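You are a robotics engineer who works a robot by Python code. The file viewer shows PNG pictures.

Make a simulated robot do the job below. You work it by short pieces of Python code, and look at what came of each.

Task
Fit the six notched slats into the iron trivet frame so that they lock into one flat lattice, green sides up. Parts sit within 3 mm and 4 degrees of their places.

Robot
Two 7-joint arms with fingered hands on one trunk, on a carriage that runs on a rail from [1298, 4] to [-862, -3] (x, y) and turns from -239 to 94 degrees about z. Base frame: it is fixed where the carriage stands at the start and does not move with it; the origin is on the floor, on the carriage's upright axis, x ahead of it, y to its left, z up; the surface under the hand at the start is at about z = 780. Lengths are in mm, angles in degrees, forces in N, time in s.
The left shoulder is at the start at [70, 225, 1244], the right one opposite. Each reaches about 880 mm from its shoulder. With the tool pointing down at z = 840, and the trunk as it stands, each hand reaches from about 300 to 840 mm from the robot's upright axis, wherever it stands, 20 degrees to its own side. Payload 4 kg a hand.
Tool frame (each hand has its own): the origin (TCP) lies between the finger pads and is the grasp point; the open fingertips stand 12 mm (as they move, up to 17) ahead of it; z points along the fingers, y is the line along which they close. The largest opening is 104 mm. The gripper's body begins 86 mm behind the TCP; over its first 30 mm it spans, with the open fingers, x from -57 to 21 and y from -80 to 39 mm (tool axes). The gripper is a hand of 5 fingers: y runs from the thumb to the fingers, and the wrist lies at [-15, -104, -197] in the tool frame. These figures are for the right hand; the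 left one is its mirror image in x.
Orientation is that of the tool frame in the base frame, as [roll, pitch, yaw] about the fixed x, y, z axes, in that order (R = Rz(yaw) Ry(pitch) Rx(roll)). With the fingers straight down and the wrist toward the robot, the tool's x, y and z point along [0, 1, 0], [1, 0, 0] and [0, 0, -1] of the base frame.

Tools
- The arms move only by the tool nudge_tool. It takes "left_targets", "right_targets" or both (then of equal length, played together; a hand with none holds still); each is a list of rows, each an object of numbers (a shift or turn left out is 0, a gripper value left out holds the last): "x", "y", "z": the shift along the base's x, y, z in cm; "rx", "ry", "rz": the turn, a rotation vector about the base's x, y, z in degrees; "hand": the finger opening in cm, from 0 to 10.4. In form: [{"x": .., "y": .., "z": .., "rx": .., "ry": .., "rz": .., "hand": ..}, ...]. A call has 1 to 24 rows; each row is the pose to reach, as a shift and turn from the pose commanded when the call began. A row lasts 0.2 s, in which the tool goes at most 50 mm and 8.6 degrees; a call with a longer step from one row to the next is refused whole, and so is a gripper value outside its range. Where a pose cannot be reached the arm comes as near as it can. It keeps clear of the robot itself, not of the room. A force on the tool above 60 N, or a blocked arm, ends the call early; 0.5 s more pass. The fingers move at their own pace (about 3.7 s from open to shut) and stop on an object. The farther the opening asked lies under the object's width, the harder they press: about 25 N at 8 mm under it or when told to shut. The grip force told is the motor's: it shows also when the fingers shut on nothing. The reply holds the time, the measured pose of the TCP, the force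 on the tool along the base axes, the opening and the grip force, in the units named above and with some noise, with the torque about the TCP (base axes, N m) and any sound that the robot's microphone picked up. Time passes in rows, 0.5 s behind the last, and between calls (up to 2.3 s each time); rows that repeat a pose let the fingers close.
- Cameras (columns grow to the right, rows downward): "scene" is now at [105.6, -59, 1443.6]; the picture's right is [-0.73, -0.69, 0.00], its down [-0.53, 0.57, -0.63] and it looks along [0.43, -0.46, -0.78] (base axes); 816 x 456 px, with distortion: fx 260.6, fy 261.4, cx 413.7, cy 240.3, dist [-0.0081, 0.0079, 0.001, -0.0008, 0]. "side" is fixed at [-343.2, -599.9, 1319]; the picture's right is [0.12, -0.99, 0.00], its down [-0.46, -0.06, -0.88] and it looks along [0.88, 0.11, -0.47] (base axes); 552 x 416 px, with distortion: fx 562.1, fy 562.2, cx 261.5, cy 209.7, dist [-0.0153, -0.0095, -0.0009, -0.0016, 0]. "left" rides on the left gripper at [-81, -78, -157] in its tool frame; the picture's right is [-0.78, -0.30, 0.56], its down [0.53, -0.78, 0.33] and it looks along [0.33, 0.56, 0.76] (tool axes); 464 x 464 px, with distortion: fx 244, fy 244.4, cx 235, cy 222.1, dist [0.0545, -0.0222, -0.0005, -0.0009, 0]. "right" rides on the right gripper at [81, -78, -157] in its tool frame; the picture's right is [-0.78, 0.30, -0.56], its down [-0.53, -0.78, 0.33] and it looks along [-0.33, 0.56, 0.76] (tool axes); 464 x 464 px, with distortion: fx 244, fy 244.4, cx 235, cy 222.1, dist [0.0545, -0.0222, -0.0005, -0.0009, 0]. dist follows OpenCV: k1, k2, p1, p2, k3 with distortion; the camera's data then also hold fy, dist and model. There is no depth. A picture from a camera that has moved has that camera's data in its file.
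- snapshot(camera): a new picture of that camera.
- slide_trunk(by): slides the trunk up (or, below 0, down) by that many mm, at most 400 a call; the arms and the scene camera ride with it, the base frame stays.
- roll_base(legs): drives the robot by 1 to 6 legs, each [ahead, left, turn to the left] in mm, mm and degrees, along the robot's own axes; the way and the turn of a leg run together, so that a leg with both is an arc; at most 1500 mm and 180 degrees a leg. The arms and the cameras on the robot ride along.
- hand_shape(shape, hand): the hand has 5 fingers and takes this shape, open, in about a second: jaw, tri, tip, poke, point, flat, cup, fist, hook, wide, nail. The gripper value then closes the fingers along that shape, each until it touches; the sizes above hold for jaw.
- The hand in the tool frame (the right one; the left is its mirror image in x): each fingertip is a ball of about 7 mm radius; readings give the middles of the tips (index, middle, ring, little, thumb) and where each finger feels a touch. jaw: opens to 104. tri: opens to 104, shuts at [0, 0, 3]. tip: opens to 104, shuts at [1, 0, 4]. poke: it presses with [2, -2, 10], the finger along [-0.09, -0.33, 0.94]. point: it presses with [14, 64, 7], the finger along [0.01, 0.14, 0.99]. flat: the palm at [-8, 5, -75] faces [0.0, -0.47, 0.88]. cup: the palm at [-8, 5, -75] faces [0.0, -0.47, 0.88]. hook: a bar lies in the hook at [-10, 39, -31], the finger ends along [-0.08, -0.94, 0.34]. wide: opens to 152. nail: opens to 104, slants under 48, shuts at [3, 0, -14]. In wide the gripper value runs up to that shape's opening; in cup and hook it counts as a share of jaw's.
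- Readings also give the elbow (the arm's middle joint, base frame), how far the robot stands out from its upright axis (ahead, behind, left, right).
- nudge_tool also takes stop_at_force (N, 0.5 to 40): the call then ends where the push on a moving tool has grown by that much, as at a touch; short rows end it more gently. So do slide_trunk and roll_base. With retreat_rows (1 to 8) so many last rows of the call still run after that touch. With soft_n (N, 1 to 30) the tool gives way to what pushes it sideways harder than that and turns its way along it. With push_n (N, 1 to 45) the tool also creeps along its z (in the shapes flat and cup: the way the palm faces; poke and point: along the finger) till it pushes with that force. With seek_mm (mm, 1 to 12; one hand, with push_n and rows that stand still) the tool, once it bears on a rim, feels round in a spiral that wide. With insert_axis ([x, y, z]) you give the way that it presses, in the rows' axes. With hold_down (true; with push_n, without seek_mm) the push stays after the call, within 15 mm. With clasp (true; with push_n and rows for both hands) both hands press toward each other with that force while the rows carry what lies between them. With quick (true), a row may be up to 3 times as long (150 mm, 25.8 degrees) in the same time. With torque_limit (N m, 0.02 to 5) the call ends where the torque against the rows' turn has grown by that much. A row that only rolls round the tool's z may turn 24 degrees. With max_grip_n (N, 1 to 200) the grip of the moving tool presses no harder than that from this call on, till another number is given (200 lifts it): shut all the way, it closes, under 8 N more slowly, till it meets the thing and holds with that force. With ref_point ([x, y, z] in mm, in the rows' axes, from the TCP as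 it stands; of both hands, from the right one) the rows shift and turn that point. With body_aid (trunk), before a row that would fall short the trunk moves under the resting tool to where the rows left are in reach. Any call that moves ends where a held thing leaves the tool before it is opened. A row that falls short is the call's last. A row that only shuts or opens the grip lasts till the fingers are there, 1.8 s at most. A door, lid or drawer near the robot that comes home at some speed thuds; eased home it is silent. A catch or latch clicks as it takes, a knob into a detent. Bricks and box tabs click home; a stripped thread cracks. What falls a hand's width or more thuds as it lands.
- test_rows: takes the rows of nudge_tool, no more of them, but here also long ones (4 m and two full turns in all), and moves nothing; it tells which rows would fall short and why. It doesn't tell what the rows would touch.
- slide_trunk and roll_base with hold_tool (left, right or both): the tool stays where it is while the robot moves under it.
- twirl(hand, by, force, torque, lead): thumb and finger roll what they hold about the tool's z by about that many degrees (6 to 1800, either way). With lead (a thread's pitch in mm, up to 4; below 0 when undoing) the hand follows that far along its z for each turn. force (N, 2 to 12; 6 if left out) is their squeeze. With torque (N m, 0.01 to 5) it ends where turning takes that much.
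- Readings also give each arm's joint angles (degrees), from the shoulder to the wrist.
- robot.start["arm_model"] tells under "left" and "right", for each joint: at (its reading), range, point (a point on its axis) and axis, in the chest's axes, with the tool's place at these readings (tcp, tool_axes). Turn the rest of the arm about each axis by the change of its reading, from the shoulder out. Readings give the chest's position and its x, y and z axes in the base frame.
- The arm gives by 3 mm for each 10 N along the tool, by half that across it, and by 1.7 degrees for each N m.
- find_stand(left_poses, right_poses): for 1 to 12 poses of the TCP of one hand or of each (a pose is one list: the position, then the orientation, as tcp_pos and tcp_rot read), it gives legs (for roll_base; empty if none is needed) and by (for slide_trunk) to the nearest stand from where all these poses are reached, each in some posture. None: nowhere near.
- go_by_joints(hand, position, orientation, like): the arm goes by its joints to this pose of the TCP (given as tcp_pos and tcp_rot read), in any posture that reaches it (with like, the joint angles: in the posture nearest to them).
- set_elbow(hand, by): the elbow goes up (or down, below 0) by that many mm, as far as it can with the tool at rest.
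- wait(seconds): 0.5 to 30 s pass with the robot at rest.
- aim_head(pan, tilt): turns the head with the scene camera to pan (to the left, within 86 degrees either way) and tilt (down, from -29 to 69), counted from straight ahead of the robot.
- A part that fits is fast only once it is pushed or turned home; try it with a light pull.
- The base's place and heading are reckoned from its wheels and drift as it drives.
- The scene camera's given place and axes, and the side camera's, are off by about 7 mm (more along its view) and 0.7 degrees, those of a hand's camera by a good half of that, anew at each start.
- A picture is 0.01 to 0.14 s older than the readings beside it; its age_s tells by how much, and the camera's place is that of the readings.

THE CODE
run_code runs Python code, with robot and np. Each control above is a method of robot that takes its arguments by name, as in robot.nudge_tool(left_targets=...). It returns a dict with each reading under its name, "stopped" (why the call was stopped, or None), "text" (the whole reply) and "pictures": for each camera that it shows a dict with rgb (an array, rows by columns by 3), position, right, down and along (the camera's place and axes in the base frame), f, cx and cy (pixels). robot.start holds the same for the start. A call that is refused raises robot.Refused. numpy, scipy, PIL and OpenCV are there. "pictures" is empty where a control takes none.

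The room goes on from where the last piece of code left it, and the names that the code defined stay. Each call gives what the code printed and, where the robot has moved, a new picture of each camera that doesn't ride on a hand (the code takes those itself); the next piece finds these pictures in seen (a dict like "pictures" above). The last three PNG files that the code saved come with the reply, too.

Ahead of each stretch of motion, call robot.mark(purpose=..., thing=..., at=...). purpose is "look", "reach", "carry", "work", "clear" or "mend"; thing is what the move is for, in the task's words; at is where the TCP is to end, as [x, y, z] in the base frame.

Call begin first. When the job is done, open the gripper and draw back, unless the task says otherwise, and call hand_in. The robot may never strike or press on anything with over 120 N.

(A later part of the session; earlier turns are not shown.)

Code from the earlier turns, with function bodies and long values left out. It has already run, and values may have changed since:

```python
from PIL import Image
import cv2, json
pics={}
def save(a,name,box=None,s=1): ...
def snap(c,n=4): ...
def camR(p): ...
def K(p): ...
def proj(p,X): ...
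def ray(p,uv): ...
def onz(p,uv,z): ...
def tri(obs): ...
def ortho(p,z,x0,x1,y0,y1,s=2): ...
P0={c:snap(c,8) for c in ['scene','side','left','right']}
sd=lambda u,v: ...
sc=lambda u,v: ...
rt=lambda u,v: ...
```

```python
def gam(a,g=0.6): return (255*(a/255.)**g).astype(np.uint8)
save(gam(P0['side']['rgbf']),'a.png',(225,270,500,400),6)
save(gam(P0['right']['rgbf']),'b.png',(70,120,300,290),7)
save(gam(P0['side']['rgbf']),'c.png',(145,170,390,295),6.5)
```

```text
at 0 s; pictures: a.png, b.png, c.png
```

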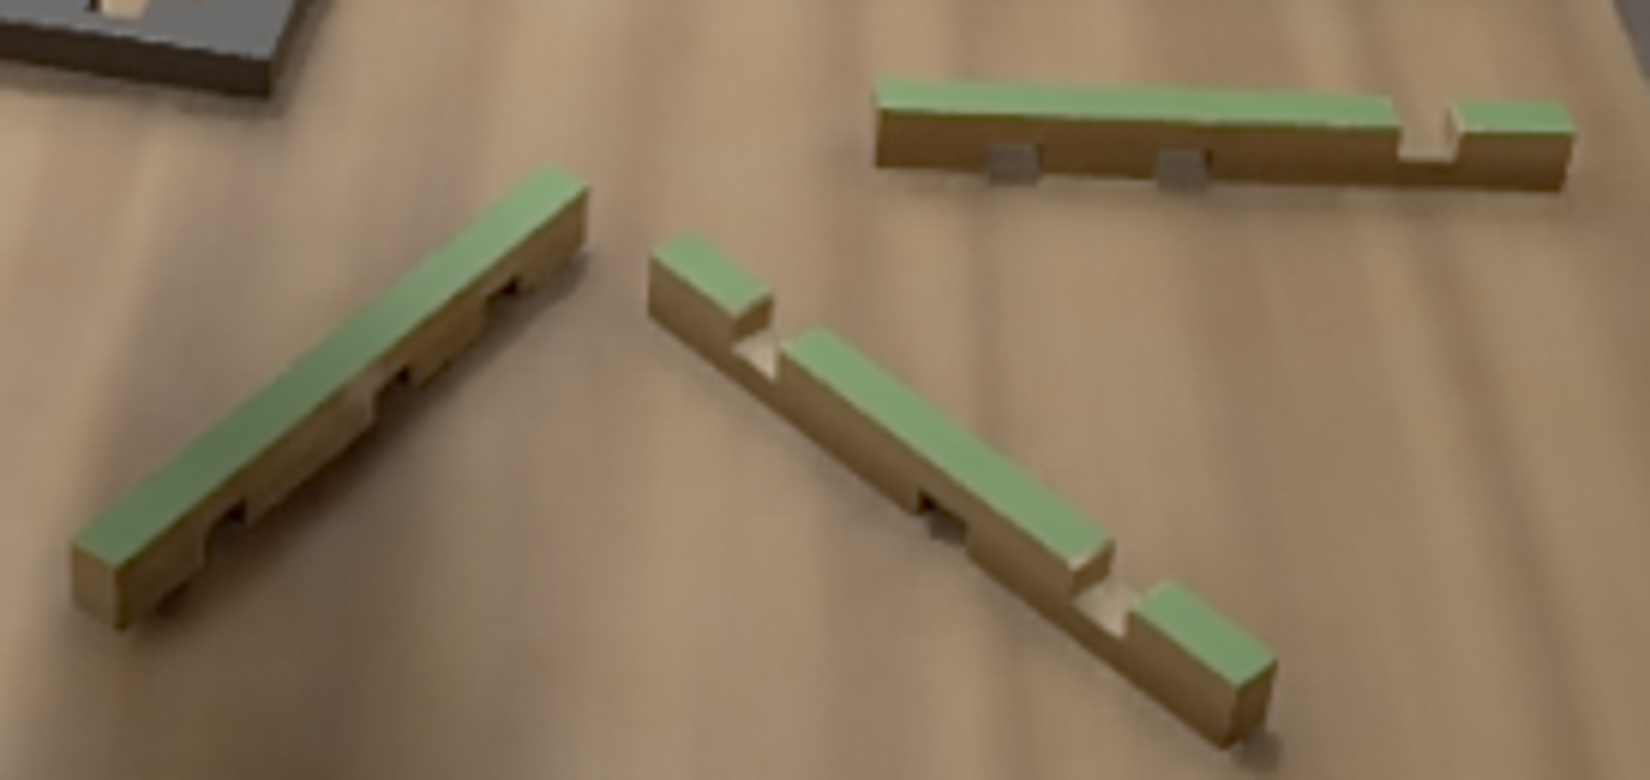

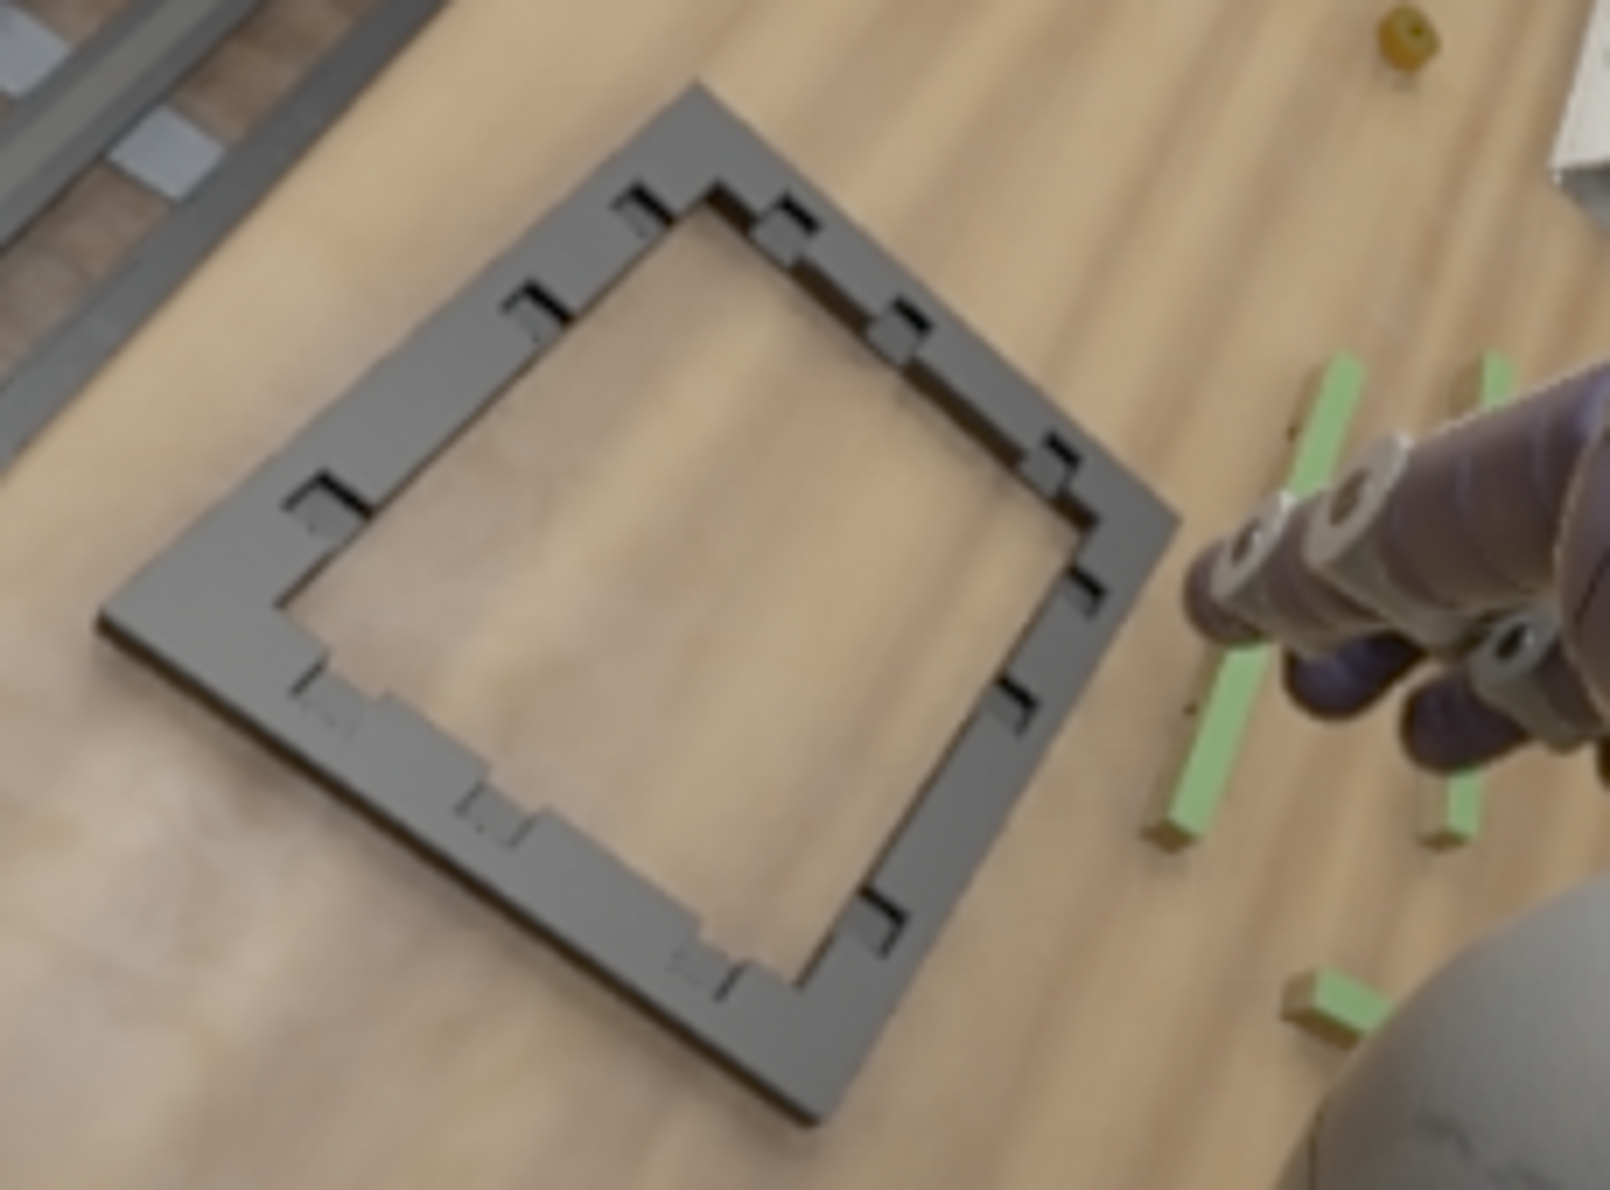

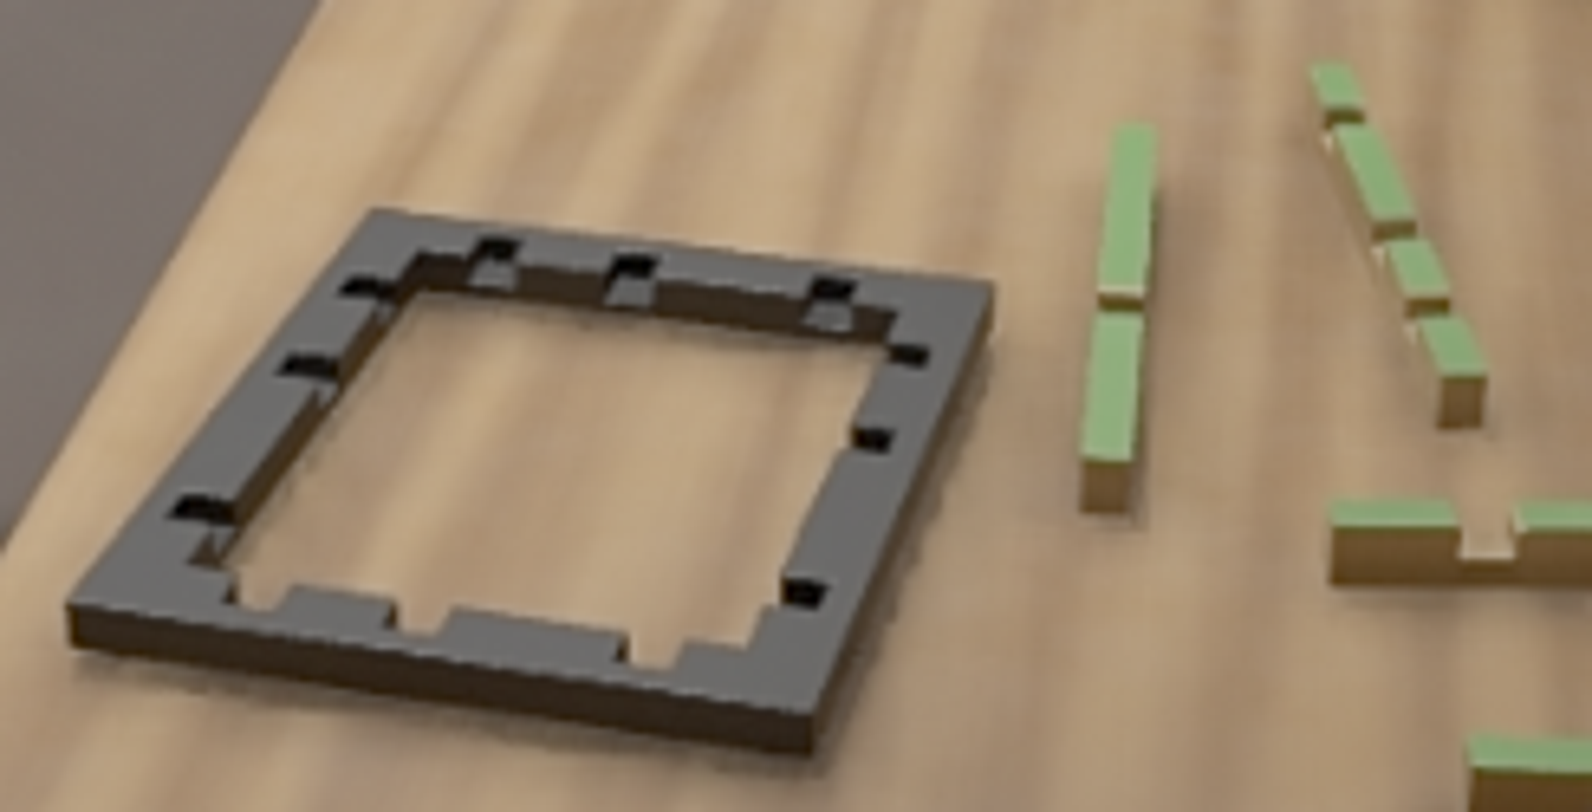

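```python
src=r'''
import numpy as np, cv2
from scipy.spatial.transform import Rotation as Rot
from scipy.optimize import least_squares
from scipy.ndimage import map_coordinates
from scipy.spatial import cKDTree
from PIL import Image
# notch lists run from the L end (-u) to the S end (+u)
SL={'A':('l','btb'),'B':('l','ttt'),'C':('l','btt'),'D':('s','tbb'),'E':('s','tbt'),'F':('s','bbb')}
def rv(v): return Rot.from_rotvec(np.radians(v)).as_matrix()
def Rz(a): return rv([0,0,a])
def slat_geo(n,Q):
    k,pat=SL[n]; w,h,nw=Q['slat']; L=Q['len'][0 if k=='l' else 1]; pos=Q['nl'] if k=='l' else Q['ns']
    top=[(-L/2,h)];bot=[(-L/2,0)];boxes=[];u0=-L/2
    for p,c in zip(pos,pat):
        a,b=p-nw/2,p+nw/2
        boxes.append([u0,-w/2,0,a,w/2,h]);u0=b
        if c=='t': top+=[(a,h),(a,h/2),(b,h/2),(b,h)]; boxes.append([a-1,-w/2,0,b+1,w/2,h/2])
        else: bot+=[(a,0),(a,h/2),(b,h/2),(b,0)]; boxes.append([a-1,-w/2,h/2,b+1,w/2,h])
    boxes.append([u0,-w/2,0,L/2,w/2,h])
    poly=top+[(L/2,h),(L/2,0)]+bot[::-1]; E=[]
    for i,(u,z) in enumerate(poly):
        u2,z2=poly[(i+1)%len(poly)]
        E+=[[(u,-w/2,z),(u2,-w/2,z2)],[(u,w/2,z),(u2,w/2,z2)],[(u,-w/2,z),(u,w/2,z)]]
    return np.array(E,float),np.array(boxes,float)
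def frame_geo(Q):
    a,b,ia,ib,pa,pb=Q['fr']; hf,hp,pw=Q['fr2']; xs=Q['nl']; ys=Q['ns']; E=[]
    o=[(-a,-b),(a,-b),(a,b),(-a,b)]
    for i in range(4):
        p,q=o[i],o[(i+1)%4]; E+=[[(*p,hf),(*q,hf)],[(*p,0),(*q,0)],[(*p,0),(*p,hf)]]
    B=[]
    for ax,(ps,half,inn,pk,out,oh) in enumerate([(xs,ia,ib,pb,b,a),(ys,ib,ia,pa,a,b)]):
        for s in (-1,1):
            f=(lambda u,v,z:(u,s*v,z)) if ax==0 else (lambda u,v,z:(s*v,u,z))
            def bx(p,q): p=f(*p);q=f(*q); B.append([min(p[0],q[0]),min(p[1],q[1]),min(p[2],q[2]),max(p[0],q[0]),max(p[1],q[1]),max(p[2],q[2])])
            E.append([f(-half,inn,0),f(half,inn,0)])
            if ax==0: E+=[[f(-half,inn,0),f(-half,inn,hf)],[f(half,inn,0),f(half,inn,hf)]]
            bx((-oh,inn,0),(oh,out,hp)); bx((-oh,pk,0),(oh,out,hf))
            u0=-half
            for p in ps:
                l,r=p-pw/2,p+pw/2
                E.append([f(u0,inn,hf),f(l,inn,hf)]); bx((u0 if u0>-half else -oh,inn,0),(l,out,hf)); u0=r
                for z in (hf,hp): E+=[[f(l,inn,z),f(l,pk,z)],[f(l,pk,z),f(r,pk,z)],[f(r,pk,z),f(r,inn,z)]]
                E+=[[f(l,inn,hp),f(r,inn,hp)],[f(l,inn,hp),f(l,inn,hf)],[f(r,inn,hp),f(r,inn,hf)]]
            E.append([f(u0,inn,hf),f(half,inn,hf)]); bx((u0,inn,0),(oh,out,hf))
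    return np.array(E,float),np.array(B,float)
def geo(o,Q): return frame_geo(Q) if o.startswith('frame') else slat_geo(o[0],Q)
def slot(n,Q):
    xs=Q['nl'];ys=Q['ns']
    return {'A':(0,ys[0],0),'B':(0,ys[1],0),'C':(0,ys[2],0),'E':(xs[0],0,90),'F':(xs[1],0,90),'D':(xs[2],0,90)}[n]
def toolpose(v,Q):
    d=Q.get('v_'+v['id'],np.zeros(6)); R=rv(d[3:])@v['Rt']; t=v['tt']+d[:3]
    return basecorr(v,Q,R,t)
def basecorr(v,Q,R,t):
    k='base_%s'%v.get('base')
    if k in Q:
        b=Q[k]; M=rv(b[3:]); c=np.array([500,-500,780.]); return M@R, M@(t-c)+c+b[:3]
    return R,t
def objpose(o,Q,v=None):
    q=Q[o]
    if '_h' in o:
        R,t=toolpose(v,Q); return R@rv(q[3:])@HELD0[o], t+R@q[:3]
    if '_in' in o:
        fo=[x for x in v['objs'] if x.startswith('frame')][0]
        R,t=objpose(fo,Q); x,y,a=slot(o[0],Q)
        return R@Rz(a)@rv(q[3:]), t+R@(np.array([x,y,Q['fr2'][1]])+Rz(a)@q[:3])
    return Rz(q[2]),np.array([q[0],q[1],Q['zt'][0]])
HELD0={}
def campose(v,Q):
    c=v['cam']; m=Q['m_'+c]
    if c in('left','right'):
        R,t=toolpose(v,Q); Rc,tc=MOUNT[c]; Rw=R@Rc; tw=t+R@tc
    else:
        d=Q.get('v_'+v['id'],np.zeros(6)); Rw=rv(d[3:])@v['Rc']; tw=v['p']['position']+d[:3]
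        if c=='scene': Rw,tw=basecorr(v,Q,Rw,tw)
    return Rw@rv(m[3:]), tw+Rw@m[:3]
MOUNT={}
def pj(v,Rc,tc,X,Q=None):
    p=v['p']; Y=(X-tc)@Rc; z=np.maximum(Y[:,2],1e-3)
    x=np.clip(Y[:,0]/z,-2,2); y=np.clip(Y[:,1]/z,-2,2); k1,k2,p1,p2,k3=p['dist']; r2=np.minimum(x*x+y*y,3.5 if v['cam']=='scene' else 2.2)
    d=1+k1*r2+k2*r2*r2
    xd=x*d+2*p1*x*y+p2*(r2+2*x*x); yd=y*d+p1*(r2+2*y*y)+2*p2*x*y
    i=Q.get('i_'+v['cam'],(0,0,0)) if Q else (0,0,0)
    return np.c_[xd*p['f']*(1+i[0]/100)+p['cx']+i[1],yd*p['fy']*(1+i[0]/100)+p['cy']+i[2]]
def visible(X,tc,OB):
    vis=np.ones(len(X),bool)
    for R,t,B in OB:
        P=(X-t)@R; D=(tc-t)@R-P; D[np.abs(D)<1e-9]=1e-9
        t0=(B[None,:,:3]+.03-P[:,None])/D[:,None]; t1=(B[None,:,3:]-.03-P[:,None])/D[:,None]
        lo=np.minimum(t0,t1).max(2); hi=np.maximum(t0,t1).min(2)
        vis&=~((hi>np.maximum(lo,0))&(lo<1)).any(1)
    return vis
def samples(v,Q,step=2.0):
    Rc,tc=campose(v,Q); OB=[];S=[]
    G={o:geo(o,Q) for o in v['objs']}; PO={o:objpose(o,Q,v) for o in v['objs']}
    OB=[(*PO[o],G[o][1]) for o in v['objs']]
    H,W=v['p']['rgb'].shape[:2]
    for oi,o in enumerate(v['objs']):
        R,t=PO[o]; E=G[o][0]@R.T+t
        a=pj(v,Rc,tc,E[:,0],Q);b=pj(v,Rc,tc,E[:,1],Q); ln=np.linalg.norm(a-b,axis=1)
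        n=np.clip((ln/step).astype(int),1,600); ei=np.repeat(np.arange(len(E)),n); s=np.concatenate([(np.arange(k)+.5)/k for k in n])
        X=E[ei,0]+(E[ei,1]-E[ei,0])*s[:,None]
        uv=pj(v,Rc,tc,X,Q); T=pj(v,Rc,tc,X+(E[ei,1]-E[ei,0])*1e-3,Q)-uv; T/=np.linalg.norm(T,axis=1)[:,None]+1e-12
        ok=((X-tc)@Rc[:,2]>20)&(uv[:,0]>5)&(uv[:,0]<W-6)&(uv[:,1]>5)&(uv[:,1]<H-6)
        ok[ok]=visible(X[ok],tc,OB)
        S.append(np.c_[np.full(len(s),oi),ei,s,uv,T,np.minimum(s,1-s)*ln[ei]][ok])
    return np.vstack(S)
def measure(v,Q,rng=3.0,sep=2.6,thr=3.0):
    S=samples(v,Q,2.0); Dn=samples(v,Q,0.7)
    if 'ycc' not in v:
        f=v['p']['rgbf']; Y=f@np.array([.299,.587,.114]); v['ycc']=[Y,(f[...,0]-Y)*.713,(f[...,2]-Y)*.564]
    ok=S[:,7]>1.2
    if v.get('mask') is not None: ok&=v['mask'][S[:,4].round().astype(int),S[:,3].round().astype(int)]==0
    S=S[ok]; N=np.c_[-S[:,6],S[:,5]]
    tr=cKDTree(Dn[:,3:5]); near=np.full(len(S),99.)
    for i,l in enumerate(tr.query_ball_point(S[:,3:5],9)):
        d=Dn[l]; d=d[(d[:,0]!=S[i,0])|(d[:,1]!=S[i,1])]; e=d[:,3:5]-S[i,3:5]; k=np.abs(e@S[i,5:7])<1.0
        if k.any(): near[i]=np.abs(e[k]@N[i]).min()
    ok=near>sep; S=S[ok];N=N[ok];near=near[ok]
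    ts=np.arange(-rng-.75,rng+.76,.25); G=0
    for ch,wt in zip(v['ycc'],(1,1.5,1)):
        pr=0
        for o in(-.7,0,.7):
            P=S[:,None,3:5]+N[:,None]*ts[None,:,None]+S[:,None,5:7]*o
            pr=pr+map_coordinates(ch,[P[...,1],P[...,0]],order=3,mode='nearest')/3
        G=G+(wt*(pr[:,4:]-pr[:,:-4]))**2
    G=np.sqrt(G); tt=ts[2:-2]
    pk=(G[:,1:-1]>G[:,:-2])&(G[:,1:-1]>=G[:,2:])&(G[:,1:-1]>thr)
    sc=np.where(pk,np.minimum(G[:,1:-1],25)*np.exp(-.5*(tt[1:-1][None]/np.minimum(rng*.8,near*.45)[:,None])**2),0)
    j=sc.argmax(1)+1; i=np.arange(len(S)); ok=sc.max(1)>0
    den=G[i,j-1]-2*G[i,j]+G[i,j+1]; off=tt[j]+.125*(G[i,j-1]-G[i,j+1])/np.where(np.abs(den)<1e-9,-1,den)
    wgt=np.clip(G[i,j]/15,.3,1)
    return dict(oi=S[ok,0].astype(int),ei=S[ok,1].astype(int),s=S[ok,2],uv=(S[:,3:5]+N*off[:,None])[ok],N=N[ok],w=wgt[ok])
def resid(v,Q,G=None):
    M=v['M']; Rc,tc=campose(v,Q); X=np.zeros((len(M['s']),3))
    for oi,o in enumerate(v['objs']):
        k=M['oi']==oi
        if not k.any(): continue
        key='frame' if o.startswith('frame') else o[0]
        if G is None: G={}
        if key not in G: G[key]=geo(o,Q)[0]
        E=G[key][M['ei'][k]]; R,t=objpose(o,Q,v); X[k]=(E[:,0]+(E[:,1]-E[:,0])*M['s'][k,None])@R.T+t
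    return ((pj(v,Rc,tc,X,Q)-M['uv'])*M['N']).sum(1)
GEOK=('slat','len','nl','ns','fr','fr2')
def fit(views,Q,PR,free,rngs=(4,3,2,1.5),sig=0.8,verbose=True,its=3):
    free=[k for k in dict.fromkeys(free)]
    idx={};n=0
    for k in free: idx[k]=n; n+=len(Q[k])
    for rng in rngs:
        for v in views: v['M']=measure(v,Q,rng)
        for it in range(its):
            H=np.zeros((n,n));g=np.zeros(n); G0={}; GC={}
            for v in views:
                r=resid(v,Q,G0); J=np.zeros((len(r),n))
                for k in free:
                    if not(k in GEOK or k=='zt' or k in v['objs'] or k in('m_'+v['cam'],'i_'+v['cam'],'v_'+v['id'],'base_%s'%v.get('base'))): continue
                    for j in range(len(Q[k])):
                        Q[k][j]+=1e-3; J[:,idx[k]+j]=(resid(v,Q,GC.setdefault((k,j),{}) if k in GEOK else G0)-r)/1e-3; Q[k][j]-=1e-3
                c=max(.35,rng*.25); w=v['M']['w']/(1+(r/c)**2)/sig**2*v.get('wt',1)
                H+=J.T@(J*w[:,None]); g+=J.T@(r*w)
            for k in free:
                m,s=PR[k]; sl=slice(idx[k],idx[k]+len(Q[k])); iw=np.ones(len(Q[k]))/np.array(s,float)**2
                H[sl,sl]+=np.diag(iw); g[sl]+=(Q[k]-m)*iw
            d=-np.linalg.solve(H,g)
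            for k in free: Q[k]+=d[idx[k]:idx[k]+len(Q[k])]
    C=np.sqrt(np.diag(np.linalg.inv(H)))
    if verbose:
        print(' '.join('%s:n%d/%.2f'%(v['id'],len(v['M']['s']),np.median(np.abs(resid(v,Q)))*1.48) for v in views))
        for k in free:
            if verbose is True or k in verbose: print(k,Q[k],'+-',C[idx[k]:idx[k]+len(Q[k])])
def overlay(v,Q,name,box=None,s=3,g=.7,dots=True):
    a=(255*(v['p']['rgbf']/255.)**g).astype(np.uint8); H,W=a.shape[:2]
    if v.get('mask') is not None:
        cs,_=cv2.findContours(v['mask'].astype(np.uint8),cv2.RETR_LIST,cv2.CHAIN_APPROX_NONE); a=a.copy(); cv2.drawContours(a,cs,-1,(90,90,255),1)
    box=box or (0,0,W,H); im=cv2.resize(a[box[1]:box[3],box[0]:box[2]],None,fx=s,fy=s,interpolation=cv2.INTER_CUBIC)
    if dots:
        for u in samples(v,Q,4/s)[:,3:5]:
            x,y=(u-box[:2]+.5)*s-.5; cv2.circle(im,(int(x*16),int(y*16)),10,(255,0,0),-1,cv2.LINE_AA,4)
    Image.fromarray(im).save(name)
'''
open('vm.py','w').write(src); exec(src)
def orth(M): u,s,v=np.linalg.svd(M); return u@v
def eul(r): return Rot.from_euler('xyz',r,degrees=True).as_matrix()
def view(c,id,objs,n=6,base=0,hand=None):
    rs=[robot.snapshot(camera=c) for i in range(n)]; ps=[r['pictures'][c] for r in rs]
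    p=dict(ps[0]); p['rgbf']=np.mean([q['rgb'].astype(np.float32) for q in ps],0); p['rgb']=np.clip(p['rgbf']+.5,0,255).astype(np.uint8)
    for k in ['position','right','down','along']: p[k]=np.mean([q[k] for q in ps],0)
    v=dict(cam=c,id=id,objs=list(objs),p=p,Rc=camR(p).T,base=base,rs=[{k:x for k,x in r.items() if k!='pictures'} for r in rs],poss=np.array([q['position'] for q in ps]))
    return v
v=view('right','r0',[])
print(v['rs'][0]); print(v['poss'])
```

```text
{'stopped': None, 'text': 'taken', 'taken': ''}
[[ 259.7 -383.1 1212.9]
 [ 259.7 -383.1 1212.9]
 [ 259.7 -383.1 1212.9]
 [ 259.7 -383.1 1212.9]
 [ 259.7 -383.1 1212.9]
 [ 259.7 -383.1 1212.9]]
at 0 s; pictures: none, as the robot has not moved
```

```python
MOUNT['right']=(orth(eul([180,0,90]).T@camR(P0['right']).T),np.array([81.5,-77.6,-156.8]))
MOUNT['left']=(orth(eul([180,0,90]).T@camR(P0['left']).T),np.array([-81.5,-77.6,-156.8]))
def mkview(p,c,id,objs,base=0):
    v=dict(cam=c,id=id,objs=list(objs),p=p,Rc=camR(p).T,base=base)
    if c in MOUNT:
        Rc,tc=MOUNT[c]; v['Rt']=v['Rc']@Rc.T; v['tt']=p['position']-v['Rt']@tc
    return v
def view(c,id,objs,n=6,base=0): return mkview(snap(c,n),c,id,objs,base)
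Q={};PR={}
def par(k,val,s): Q[k]=np.array(val,float); PR[k]=(np.array(val,float),s)
par('zt',[779],3); par('slat',[14,18,15.5],3); par('len',[212,180],5)
par('nl',[-65,15.5,65],4); par('ns',[-53,8,53],4)
par('fr',[116,99.5,92,76,107,91],4); par('fr2',[15,5,15.5],3)
for c in('side','scene'): par('m_'+c,[0]*6,[4,4,7,.5,.5,.5])
for c in('left','right'): par('m_'+c,[0]*6,[2.5,2.5,4,.3,.3,.3])
for n,a,b in [('A',(741,322),(759,118)),('B',(960,270),(878,80)),('C',(880,356),(1371,360)),('D',(966,502),(1426,518)),('E',(1219,886),(826,602)),('F',(761,558),(442,810))]:
    e=onz(P0['side'],[sd(*a),sd(*b)],797); d=e[0]-e[1]; print(n,e.mean(0),np.linalg.norm(d),np.degrees(np.arctan2(d[1],d[0])))
    par(n,[*e.mean(0)[:2],np.degrees(np.arctan2(d[1],d[0]))],100)
par('frame',[529,-438,-7.3],100)
ALL=['frame']+list('ABCDEF')
vs=mkview(P0['side'],'side','s0',ALL); vc=mkview(P0['scene'],'scene','c0',ALL); vr=mkview(P0['right'],'right','r0',ALL)
def pmask(v,polys):
    m=np.zeros(v['p']['rgb'].shape[:2],np.uint8)
    for pl in polys: cv2.fillPoly(m,[np.round(pl).astype(np.int32)],1)
    v['mask']=m
pmask(vr,[np.array([(470,400),(620,325),(690,330),(928,470),(928,928),(840,928),(670,650),(450,740),(375,755),(372,700),(415,640),(470,615),(520,535),(600,480),(540,468),(470,430)])/2])
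pmask(vc,[np.array([sc(*q) for q in [(575,215),(590,60),(680,0),(1100,0),(890,130),(890,355),(825,355),(805,210),(770,150),(760,100),(660,190)]])])
import time; t=time.time()
fit([vs],Q,PR,['slat','len','nl','ns','fr','fr2']+ALL,rngs=(3,2,2))
fit([vc,vr],Q,PR,['m_scene','m_right'],rngs=(5,4,3,2))
print(time.time()-t)
overlay(vs,Q,'a.png',(140,170,510,405),4); overlay(vc,Q,'b.png',(345,155,550,285),7); overlay(vr,Q,'c.png',(70,120,330,464),4)
```

```text
A [ 636.15 -590.03  797.  ] 212.3184907672662 179.63611234299597
B [ 694.2  -672.01  797.  ] 211.75836544275575 -170.4521125327732
C [ 519.62 -758.24  797.  ] 215.44318102027236 95.98793409379624
D [ 407.48 -773.06  797.  ] 179.74113978022865 93.36019854321174
E [ 267.   -690.77  797.  ] 179.64493054576442 -136.19764388676714
F [ 281.27 -553.94  797.  ] 179.45274878801982 -33.742215029126925
s0:n1022/0.12
slat [13.88 19.39 14.63] +- [0.18 0.17 0.67]
len [212.4  179.46] +- [2.32 0.65]
nl [-65.85  15.84  66.15] +- [1.16 1.36 1.26]
ns [-53.     8.85  53.16] +- [0.53 0.56 0.52]
fr [117.47 100.66  93.57  76.92 107.33  91.15] +- [0.31 0.27 0.38 0.27 3.26 1.6 ]
fr2 [14.31  5.34 14.79] +- [0.27 1.89 1.  ]
frame [ 533.37 -436.61   -7.52] +- [0.41 0.2  0.13]
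A [ 635.01 -589.77  179.63] +- [1.37 0.37 0.3 ]
B [ 692.39 -671.72 -170.16] +- [1.28 0.41 0.36]
C [ 517.53 -758.93   95.77] +- [0.33 1.45 0.21]
D [ 405.25 -771.94   93.27] +- [0.27 0.61 0.22]
E [ 265.24 -690.61 -136.59] +- [0.31 0.24 0.14]
F [ 280.65 -553.22  -33.36] +- [0.44 0.26 0.15]
c0:n208/0.19 r0:n657/0.48
m_scene [ -3.43  -0.71 -14.16  -0.13   0.08   0.21] +- [3.26 2.88 2.88 0.17 0.2  0.09]
m_right [ 6.61 -7.71 12.52 -1.2  -0.66  0.35] +- [0.82 0.83 0.37 0.09 0.1  0.04]
1.6053838729858398
at 0 s; pictures: a.png, b.png, c.png
```

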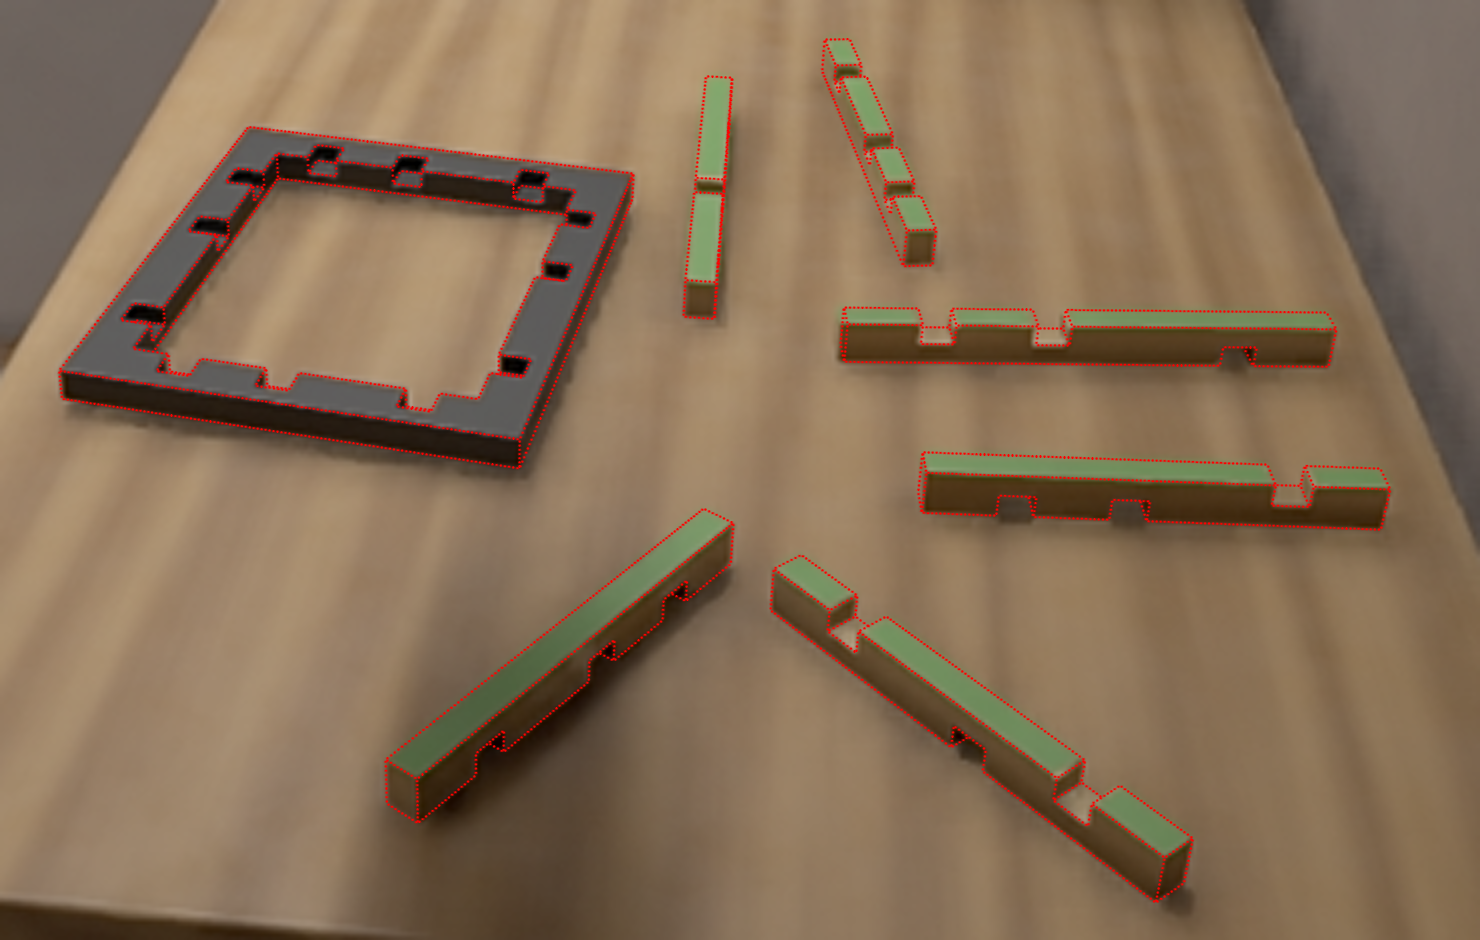

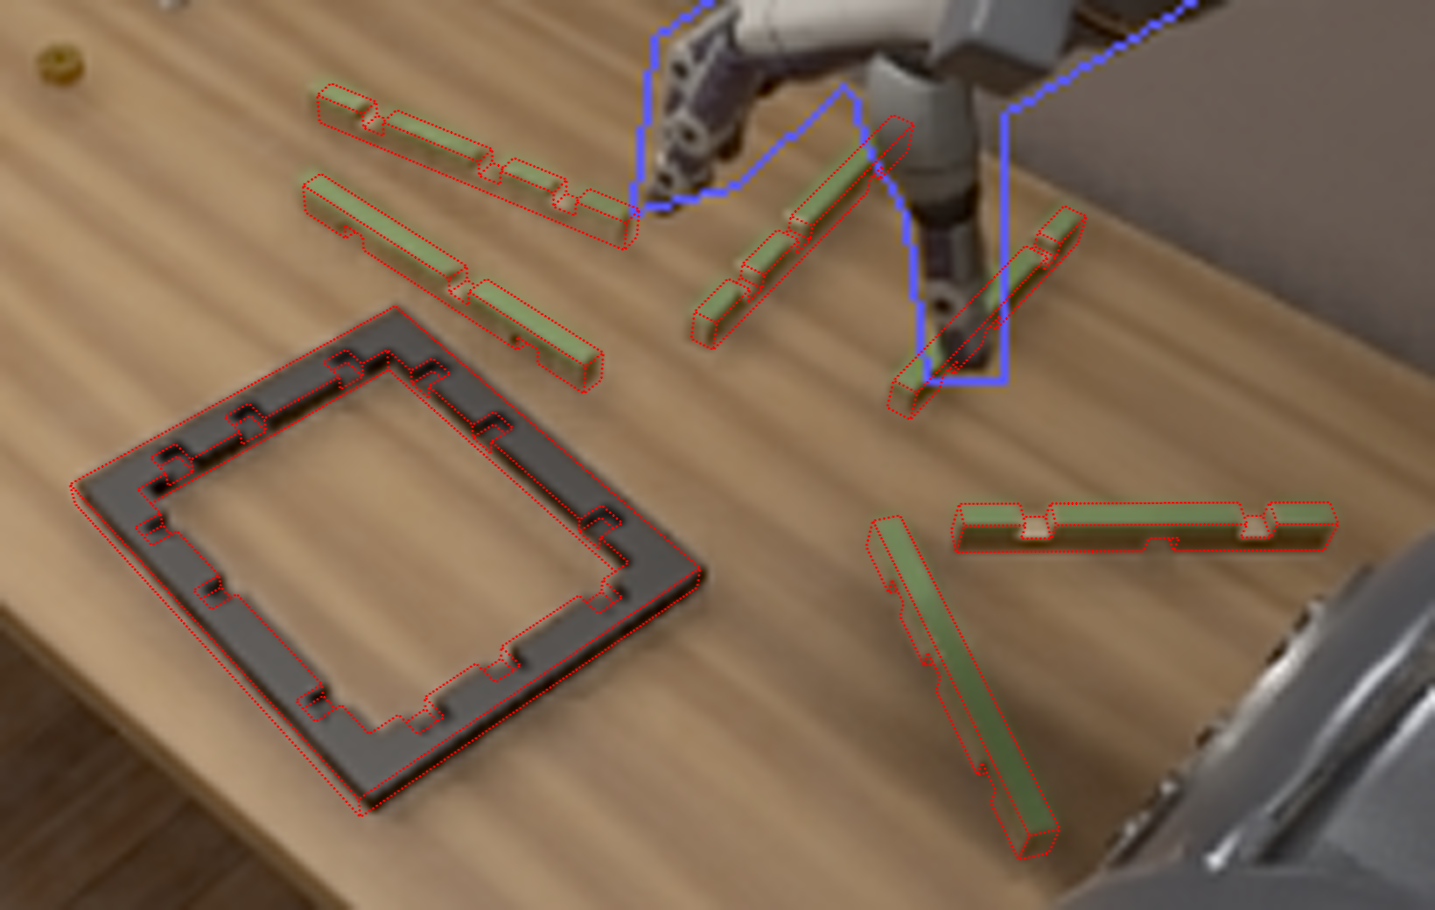

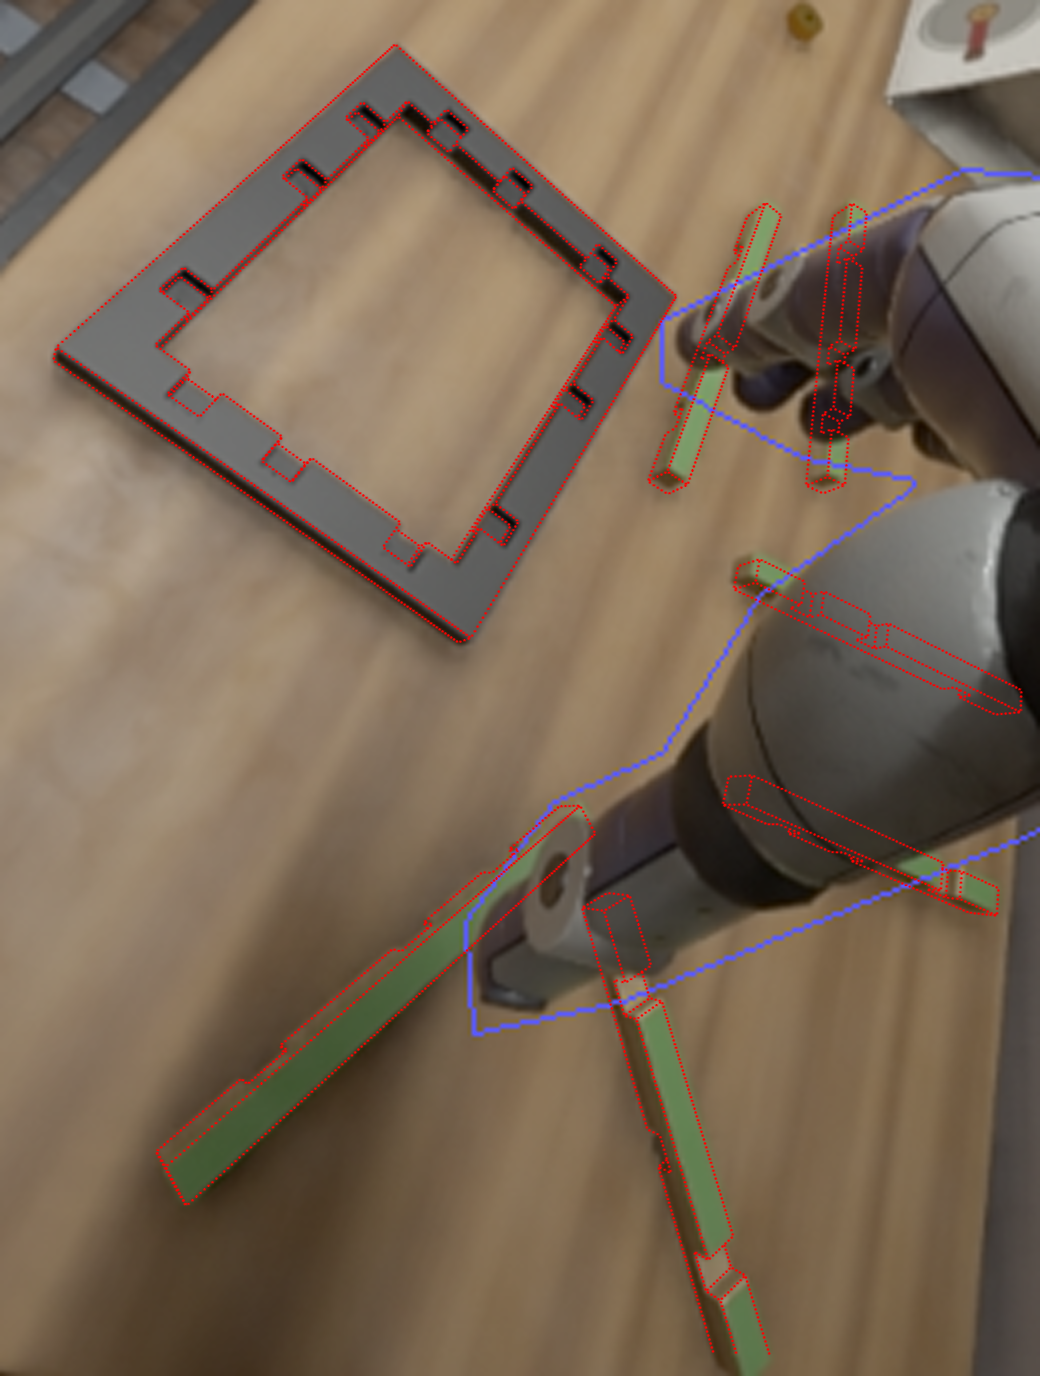

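```python
vc['wt']=.05
fit([vs,vc,vr],Q,PR,['zt','slat','len','nl','ns','fr','fr2','m_side','m_scene','m_right']+ALL,rngs=(3,3,2,2),verbose=False)
vc['wt']=.5
fit([vs,vc,vr],Q,PR,['zt','slat','len','nl','ns','fr','fr2','m_side','m_scene','m_right']+ALL,rngs=(3,2,2,1.5))
overlay(vc,Q,'b.png',(345,155,550,285),7)
src2=r'''
AM=robot.start['arm_model']
def rod(a,t):
    Kx=np.array([[0,-a[2],a[1]],[a[2],0,-a[0]],[-a[1],a[0],0]]); return np.eye(3)+np.sin(t)*Kx+(1-np.cos(t))*Kx@Kx
AMn={h:dict(at=np.array(m['at']),rg=np.array(m['range']),P=np.array(m['point']),A=np.array(m['axis'])/np.linalg.norm(m['axis'],axis=1)[:,None],tcp=np.array(m['tcp']),R=orth(np.array(m['tool_axes']).T)) for h,m in AM.items()}
def fk(h,q):
    m=AMn[h]; R=np.eye(3);t=np.zeros(3);Ps=[];As=[]
    for i in range(7):
        p=m['P'][i];a=m['A'][i]; Ps.append(R@p+t);As.append(R@a)
        M=rod(a,np.radians(q[i]-m['at'][i])); t=t+R@(p-M@p); R=R@M
    return R@m['R'],R@m['tcp']+t,np.array(Ps),np.array(As)
def ik(h,Rg,tg,q0,its=60,null=0.0,mg=2):
    m=AMn[h]; q=np.array(q0,float); lo=m['rg'][:,0]+mg;hi=m['rg'][:,1]-mg; mid=(lo+hi)/2; hw=(hi-lo)/2
    for i in range(its):
        R,t,Ps,As=fk(h,q); e=np.r_[(tg-t)/300,Rot.from_matrix(Rg@R.T).as_rotvec()]
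        if np.abs(e).max()<3e-4 and (null==0 or i>its-8): break
        J=np.vstack([np.cross(As,t-Ps).T/300,As.T]); Jp=J.T@np.linalg.inv(J@J.T+1e-3*np.eye(6)); d=Jp@e
        sat=((q<=lo)&(d<0))|((q>=hi)&(d>0))
        if sat.any(): J[:,sat]=0; Jp=J.T@np.linalg.inv(J@J.T+1e-3*np.eye(6)); d=Jp@e
        elif null and i<its-8: d+=(np.eye(7)-np.linalg.pinv(J)@J)@(-null*((q-mid)/hw)**5)
        d*=min(1,.35/np.abs(d).max()); q=np.clip(q+np.degrees(d),lo,hi)
    R,t,Ps,As=fk(h,q)
    return q,np.linalg.norm(tg-t)+5*np.degrees(np.linalg.norm(Rot.from_matrix(Rg@R.T).as_rotvec())),Ps
def margin(h,q): m=AMn[h]; return np.minimum(q-m['rg'][:,0],m['rg'][:,1]-q).min()
def Rdown(psi): return Rz(psi)@eul([180,0,90])   # psi: heading of the tool's y
'''
open('km.py','w').write(src2); exec(src2)
# feasible yaw range in the chest frame for the right hand
for dz in (-450,-350):
  for pos in [(440,-225),(440,0),(440,150),(600,-400),(670,-225),(670,0),(770,-225)]:
    tg=np.array([*pos,dz],float)
    q,e,Ps=ik('right',Rdown(30),tg,[30,40,-30,80,0,0,0],100,null=.3)
    out=[]
    for sgn in(-1,1):
        qq=q.copy();psi=30
        while abs(psi)<300:
            q2,e,Ps=ik('right',Rdown(psi+sgn*10),tg,qq,25,null=.3,mg=5)
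            if e>1: break
            psi+=sgn*10;qq=q2
        out.append((psi,qq.round(0),fk('right',qq)[2][3].round(0)))
    print(dz,pos,q.round(0),*out)
```

```text
s0:n1020/0.18 c0:n218/0.18 r0:n669/0.15
zt [782.91] +- [2.43]
slat [13.91 19.   14.76] +- [0.16 0.2  0.61]
len [214.31 178.25] +- [1.78 1.21]
nl [-66.26  16.27  65.88] +- [0.92 0.69 0.84]
ns [-52.18   9.11  53.02] +- [0.55 0.59 0.55]
fr [117.63 100.2   93.95  76.2  108.97  90.36] +- [0.74 0.59 0.62 0.55 0.97 1.01]
fr2 [14.4   4.99 14.65] +- [0.26 0.79 0.67]
m_side [-1.69  3.87  2.07  0.22 -0.16 -0.57] +- [2.88 2.13 4.51 0.08 0.2  0.12]
m_scene [  0.03   1.1  -13.82  -0.16   0.02  -0.14] +- [3.41 3.12 4.6  0.21 0.25 0.19]
m_right [ 0.43  0.46  8.25 -0.5  -0.28 -0.11] +- [2.07 2.22 2.62 0.19 0.17 0.17]
frame [ 525.42 -434.81   -7.  ] +- [3.36 2.83 0.22]
A [ 631.77 -584.58  180.16] +- [3.99 3.29 0.29]
B [ 690.41 -665.66 -169.82] +- [4.41 3.65 0.39]
C [ 515.95 -752.39   96.78] +- [3.7  3.68 0.33]
D [ 403.92 -767.73   94.2 ] +- [3.34 3.51 0.32]
E [ 262.95 -687.34 -136.2 ] +- [2.92 2.93 0.24]
F [ 276.18 -551.06  -32.68] +- [2.78 2.56 0.25]
-450 (440, -225) [ 13.  57. -45. 115.  35. -46.  22.] (-100, array([   7.,  -16.,   -4.,   98.,  -54., -109.,   89.]), array([ 131., -132., -322.])) (230, array([  75.,   29., -114.,   88.,   86.,  -95., -167.]), array([ 364., -374.,  -85.]))
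-450 (440, 0) [ 22.  23. -59. 109.  11. -69.  34.] (-60, array([   8.,  -16.,  -39.,   88.,  -46., -107.,   88.]), array([ 133., -117., -317.])) (240, array([  71.,   -5., -111.,   65.,   90., -101., -166.]), array([ 387., -176., -115.]))
-450 (440, 150) [ 36.   3. -76.  91.   8. -71.  51.] (-40, array([  36.,  -18.,  -75.,   67.,   -5., -108.,  109.]), array([ 259., -102., -255.])) (160, array([  59.,  -17.,  -82.,   34.,   95.,  -88., -112.]), array([ 346., -107., -161.]))
-450 (600, -400) [ 36.  53. -46.  69.  83. -43. -33.] (-140, array([  59.,    6.,   19.,   17.,  -42., -100.,  130.]), array([ 370., -266., -156.])) (80, array([  52.,   35.,  -39.,   30.,   90.,  -82., -102.]), array([ 304., -411., -163.]))
-450 (670, -225) [ 47.  34. -56.  65.  62. -44. -10.] (-90, array([ 57.,   2., -49.,  32.,   7., -94., 114.]), array([ 361., -223., -177.])) (80, array([ 60.,  16., -43.,  20.,  85., -73., -93.]), array([ 363., -306., -154.]))
-450 (670, 0) [ 52.  10. -65.  58.  40. -47.  16.] (-50, array([ 60., -14., -74.,  28.,  18., -79., 101.]), array([ 354., -123., -158.])) (80, array([ 62.,  -4., -54.,  16.,  85., -60., -78.]), array([ 375., -185., -147.]))
-450 (770, -225) [ 62.  11. -49.  17.  75. -42. -43.] (-30, array([ 62.,   7., -62.,  24.,  24., -51.,  61.]), array([ 374., -247., -152.])) (30, array([ 62.,  11., -49.,  17.,  75., -42., -43.]), array([ 373., -278., -147.]))
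-350 (440, -225) [ 24.  66. -46. 127.  45. -54.  27.] (-80, array([  80.,   39., -107.,  116.,   61., -108.,  161.]), array([ 343., -422.,  -52.])) (230, array([  89.,   33., -115.,   99.,   95., -101., -164.]), array([ 365., -394.,  -16.]))
-350 (440, 0) [ 48.  30. -75. 121.  25. -78.  53.] (-70, array([  83.,    1., -109.,   95.,   73., -107.,  167.]), array([ 407., -209.,  -47.])) (250, array([  83.,   -2., -109.,   79.,   95., -107., -167.]), array([ 406., -194.,  -47.]))
-350 (440, 150) [ 57.   5. -85. 101.  25. -80.  64.] (-40, array([  76.,  -17., -104.,   79.,   54., -106.,  138.]), array([ 378., -106.,  -81.])) (170, array([  71.,  -14.,  -87.,   46.,  106.,  -95., -109.]), array([ 377., -122., -106.]))
-350 (600, -400) [ 44.  61. -50.  80.  84. -50. -23.] (-160, array([  78.,   23.,  -98.,   24.,   85., -110.,  161.]), array([ 383., -338.,  -71.])) (110, array([  70.,   33.,  -63.,   20.,   99., -102., -124.]), array([ 351., -394.,  -91.]))
-350 (670, -225) [ 55.  40. -59.  77.  64. -54.  -1.] (-110, array([  77.,    5.,  -92.,   29.,   61., -103.,  135.]), array([ 401., -235.,  -79.])) (100, array([  72.,   15.,  -54.,   17.,   92.,  -90., -105.]), array([ 389., -299.,  -93.]))
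-350 (670, 0) [ 60.  15. -67.  70.  45. -58.  22.] (-70, array([ 73., -17., -83.,  24.,  39., -95., 114.]), array([ 375., -104.,  -91.])) (90, array([ 68.,   3., -60.,  32.,  89., -72., -72.]), array([ 390., -224., -118.]))
-350 (770, -225) [ 66.  20. -54.  37.  70. -52. -26.] (-60, array([ 73.,   1., -65.,  18.,  24., -74.,  84.]), array([ 397., -210.,  -92.])) (40, array([ 68.,  16., -49.,  25.,  76., -56., -46.]), array([ 382., -306., -110.]))
at 0 s; pictures: b.png
```

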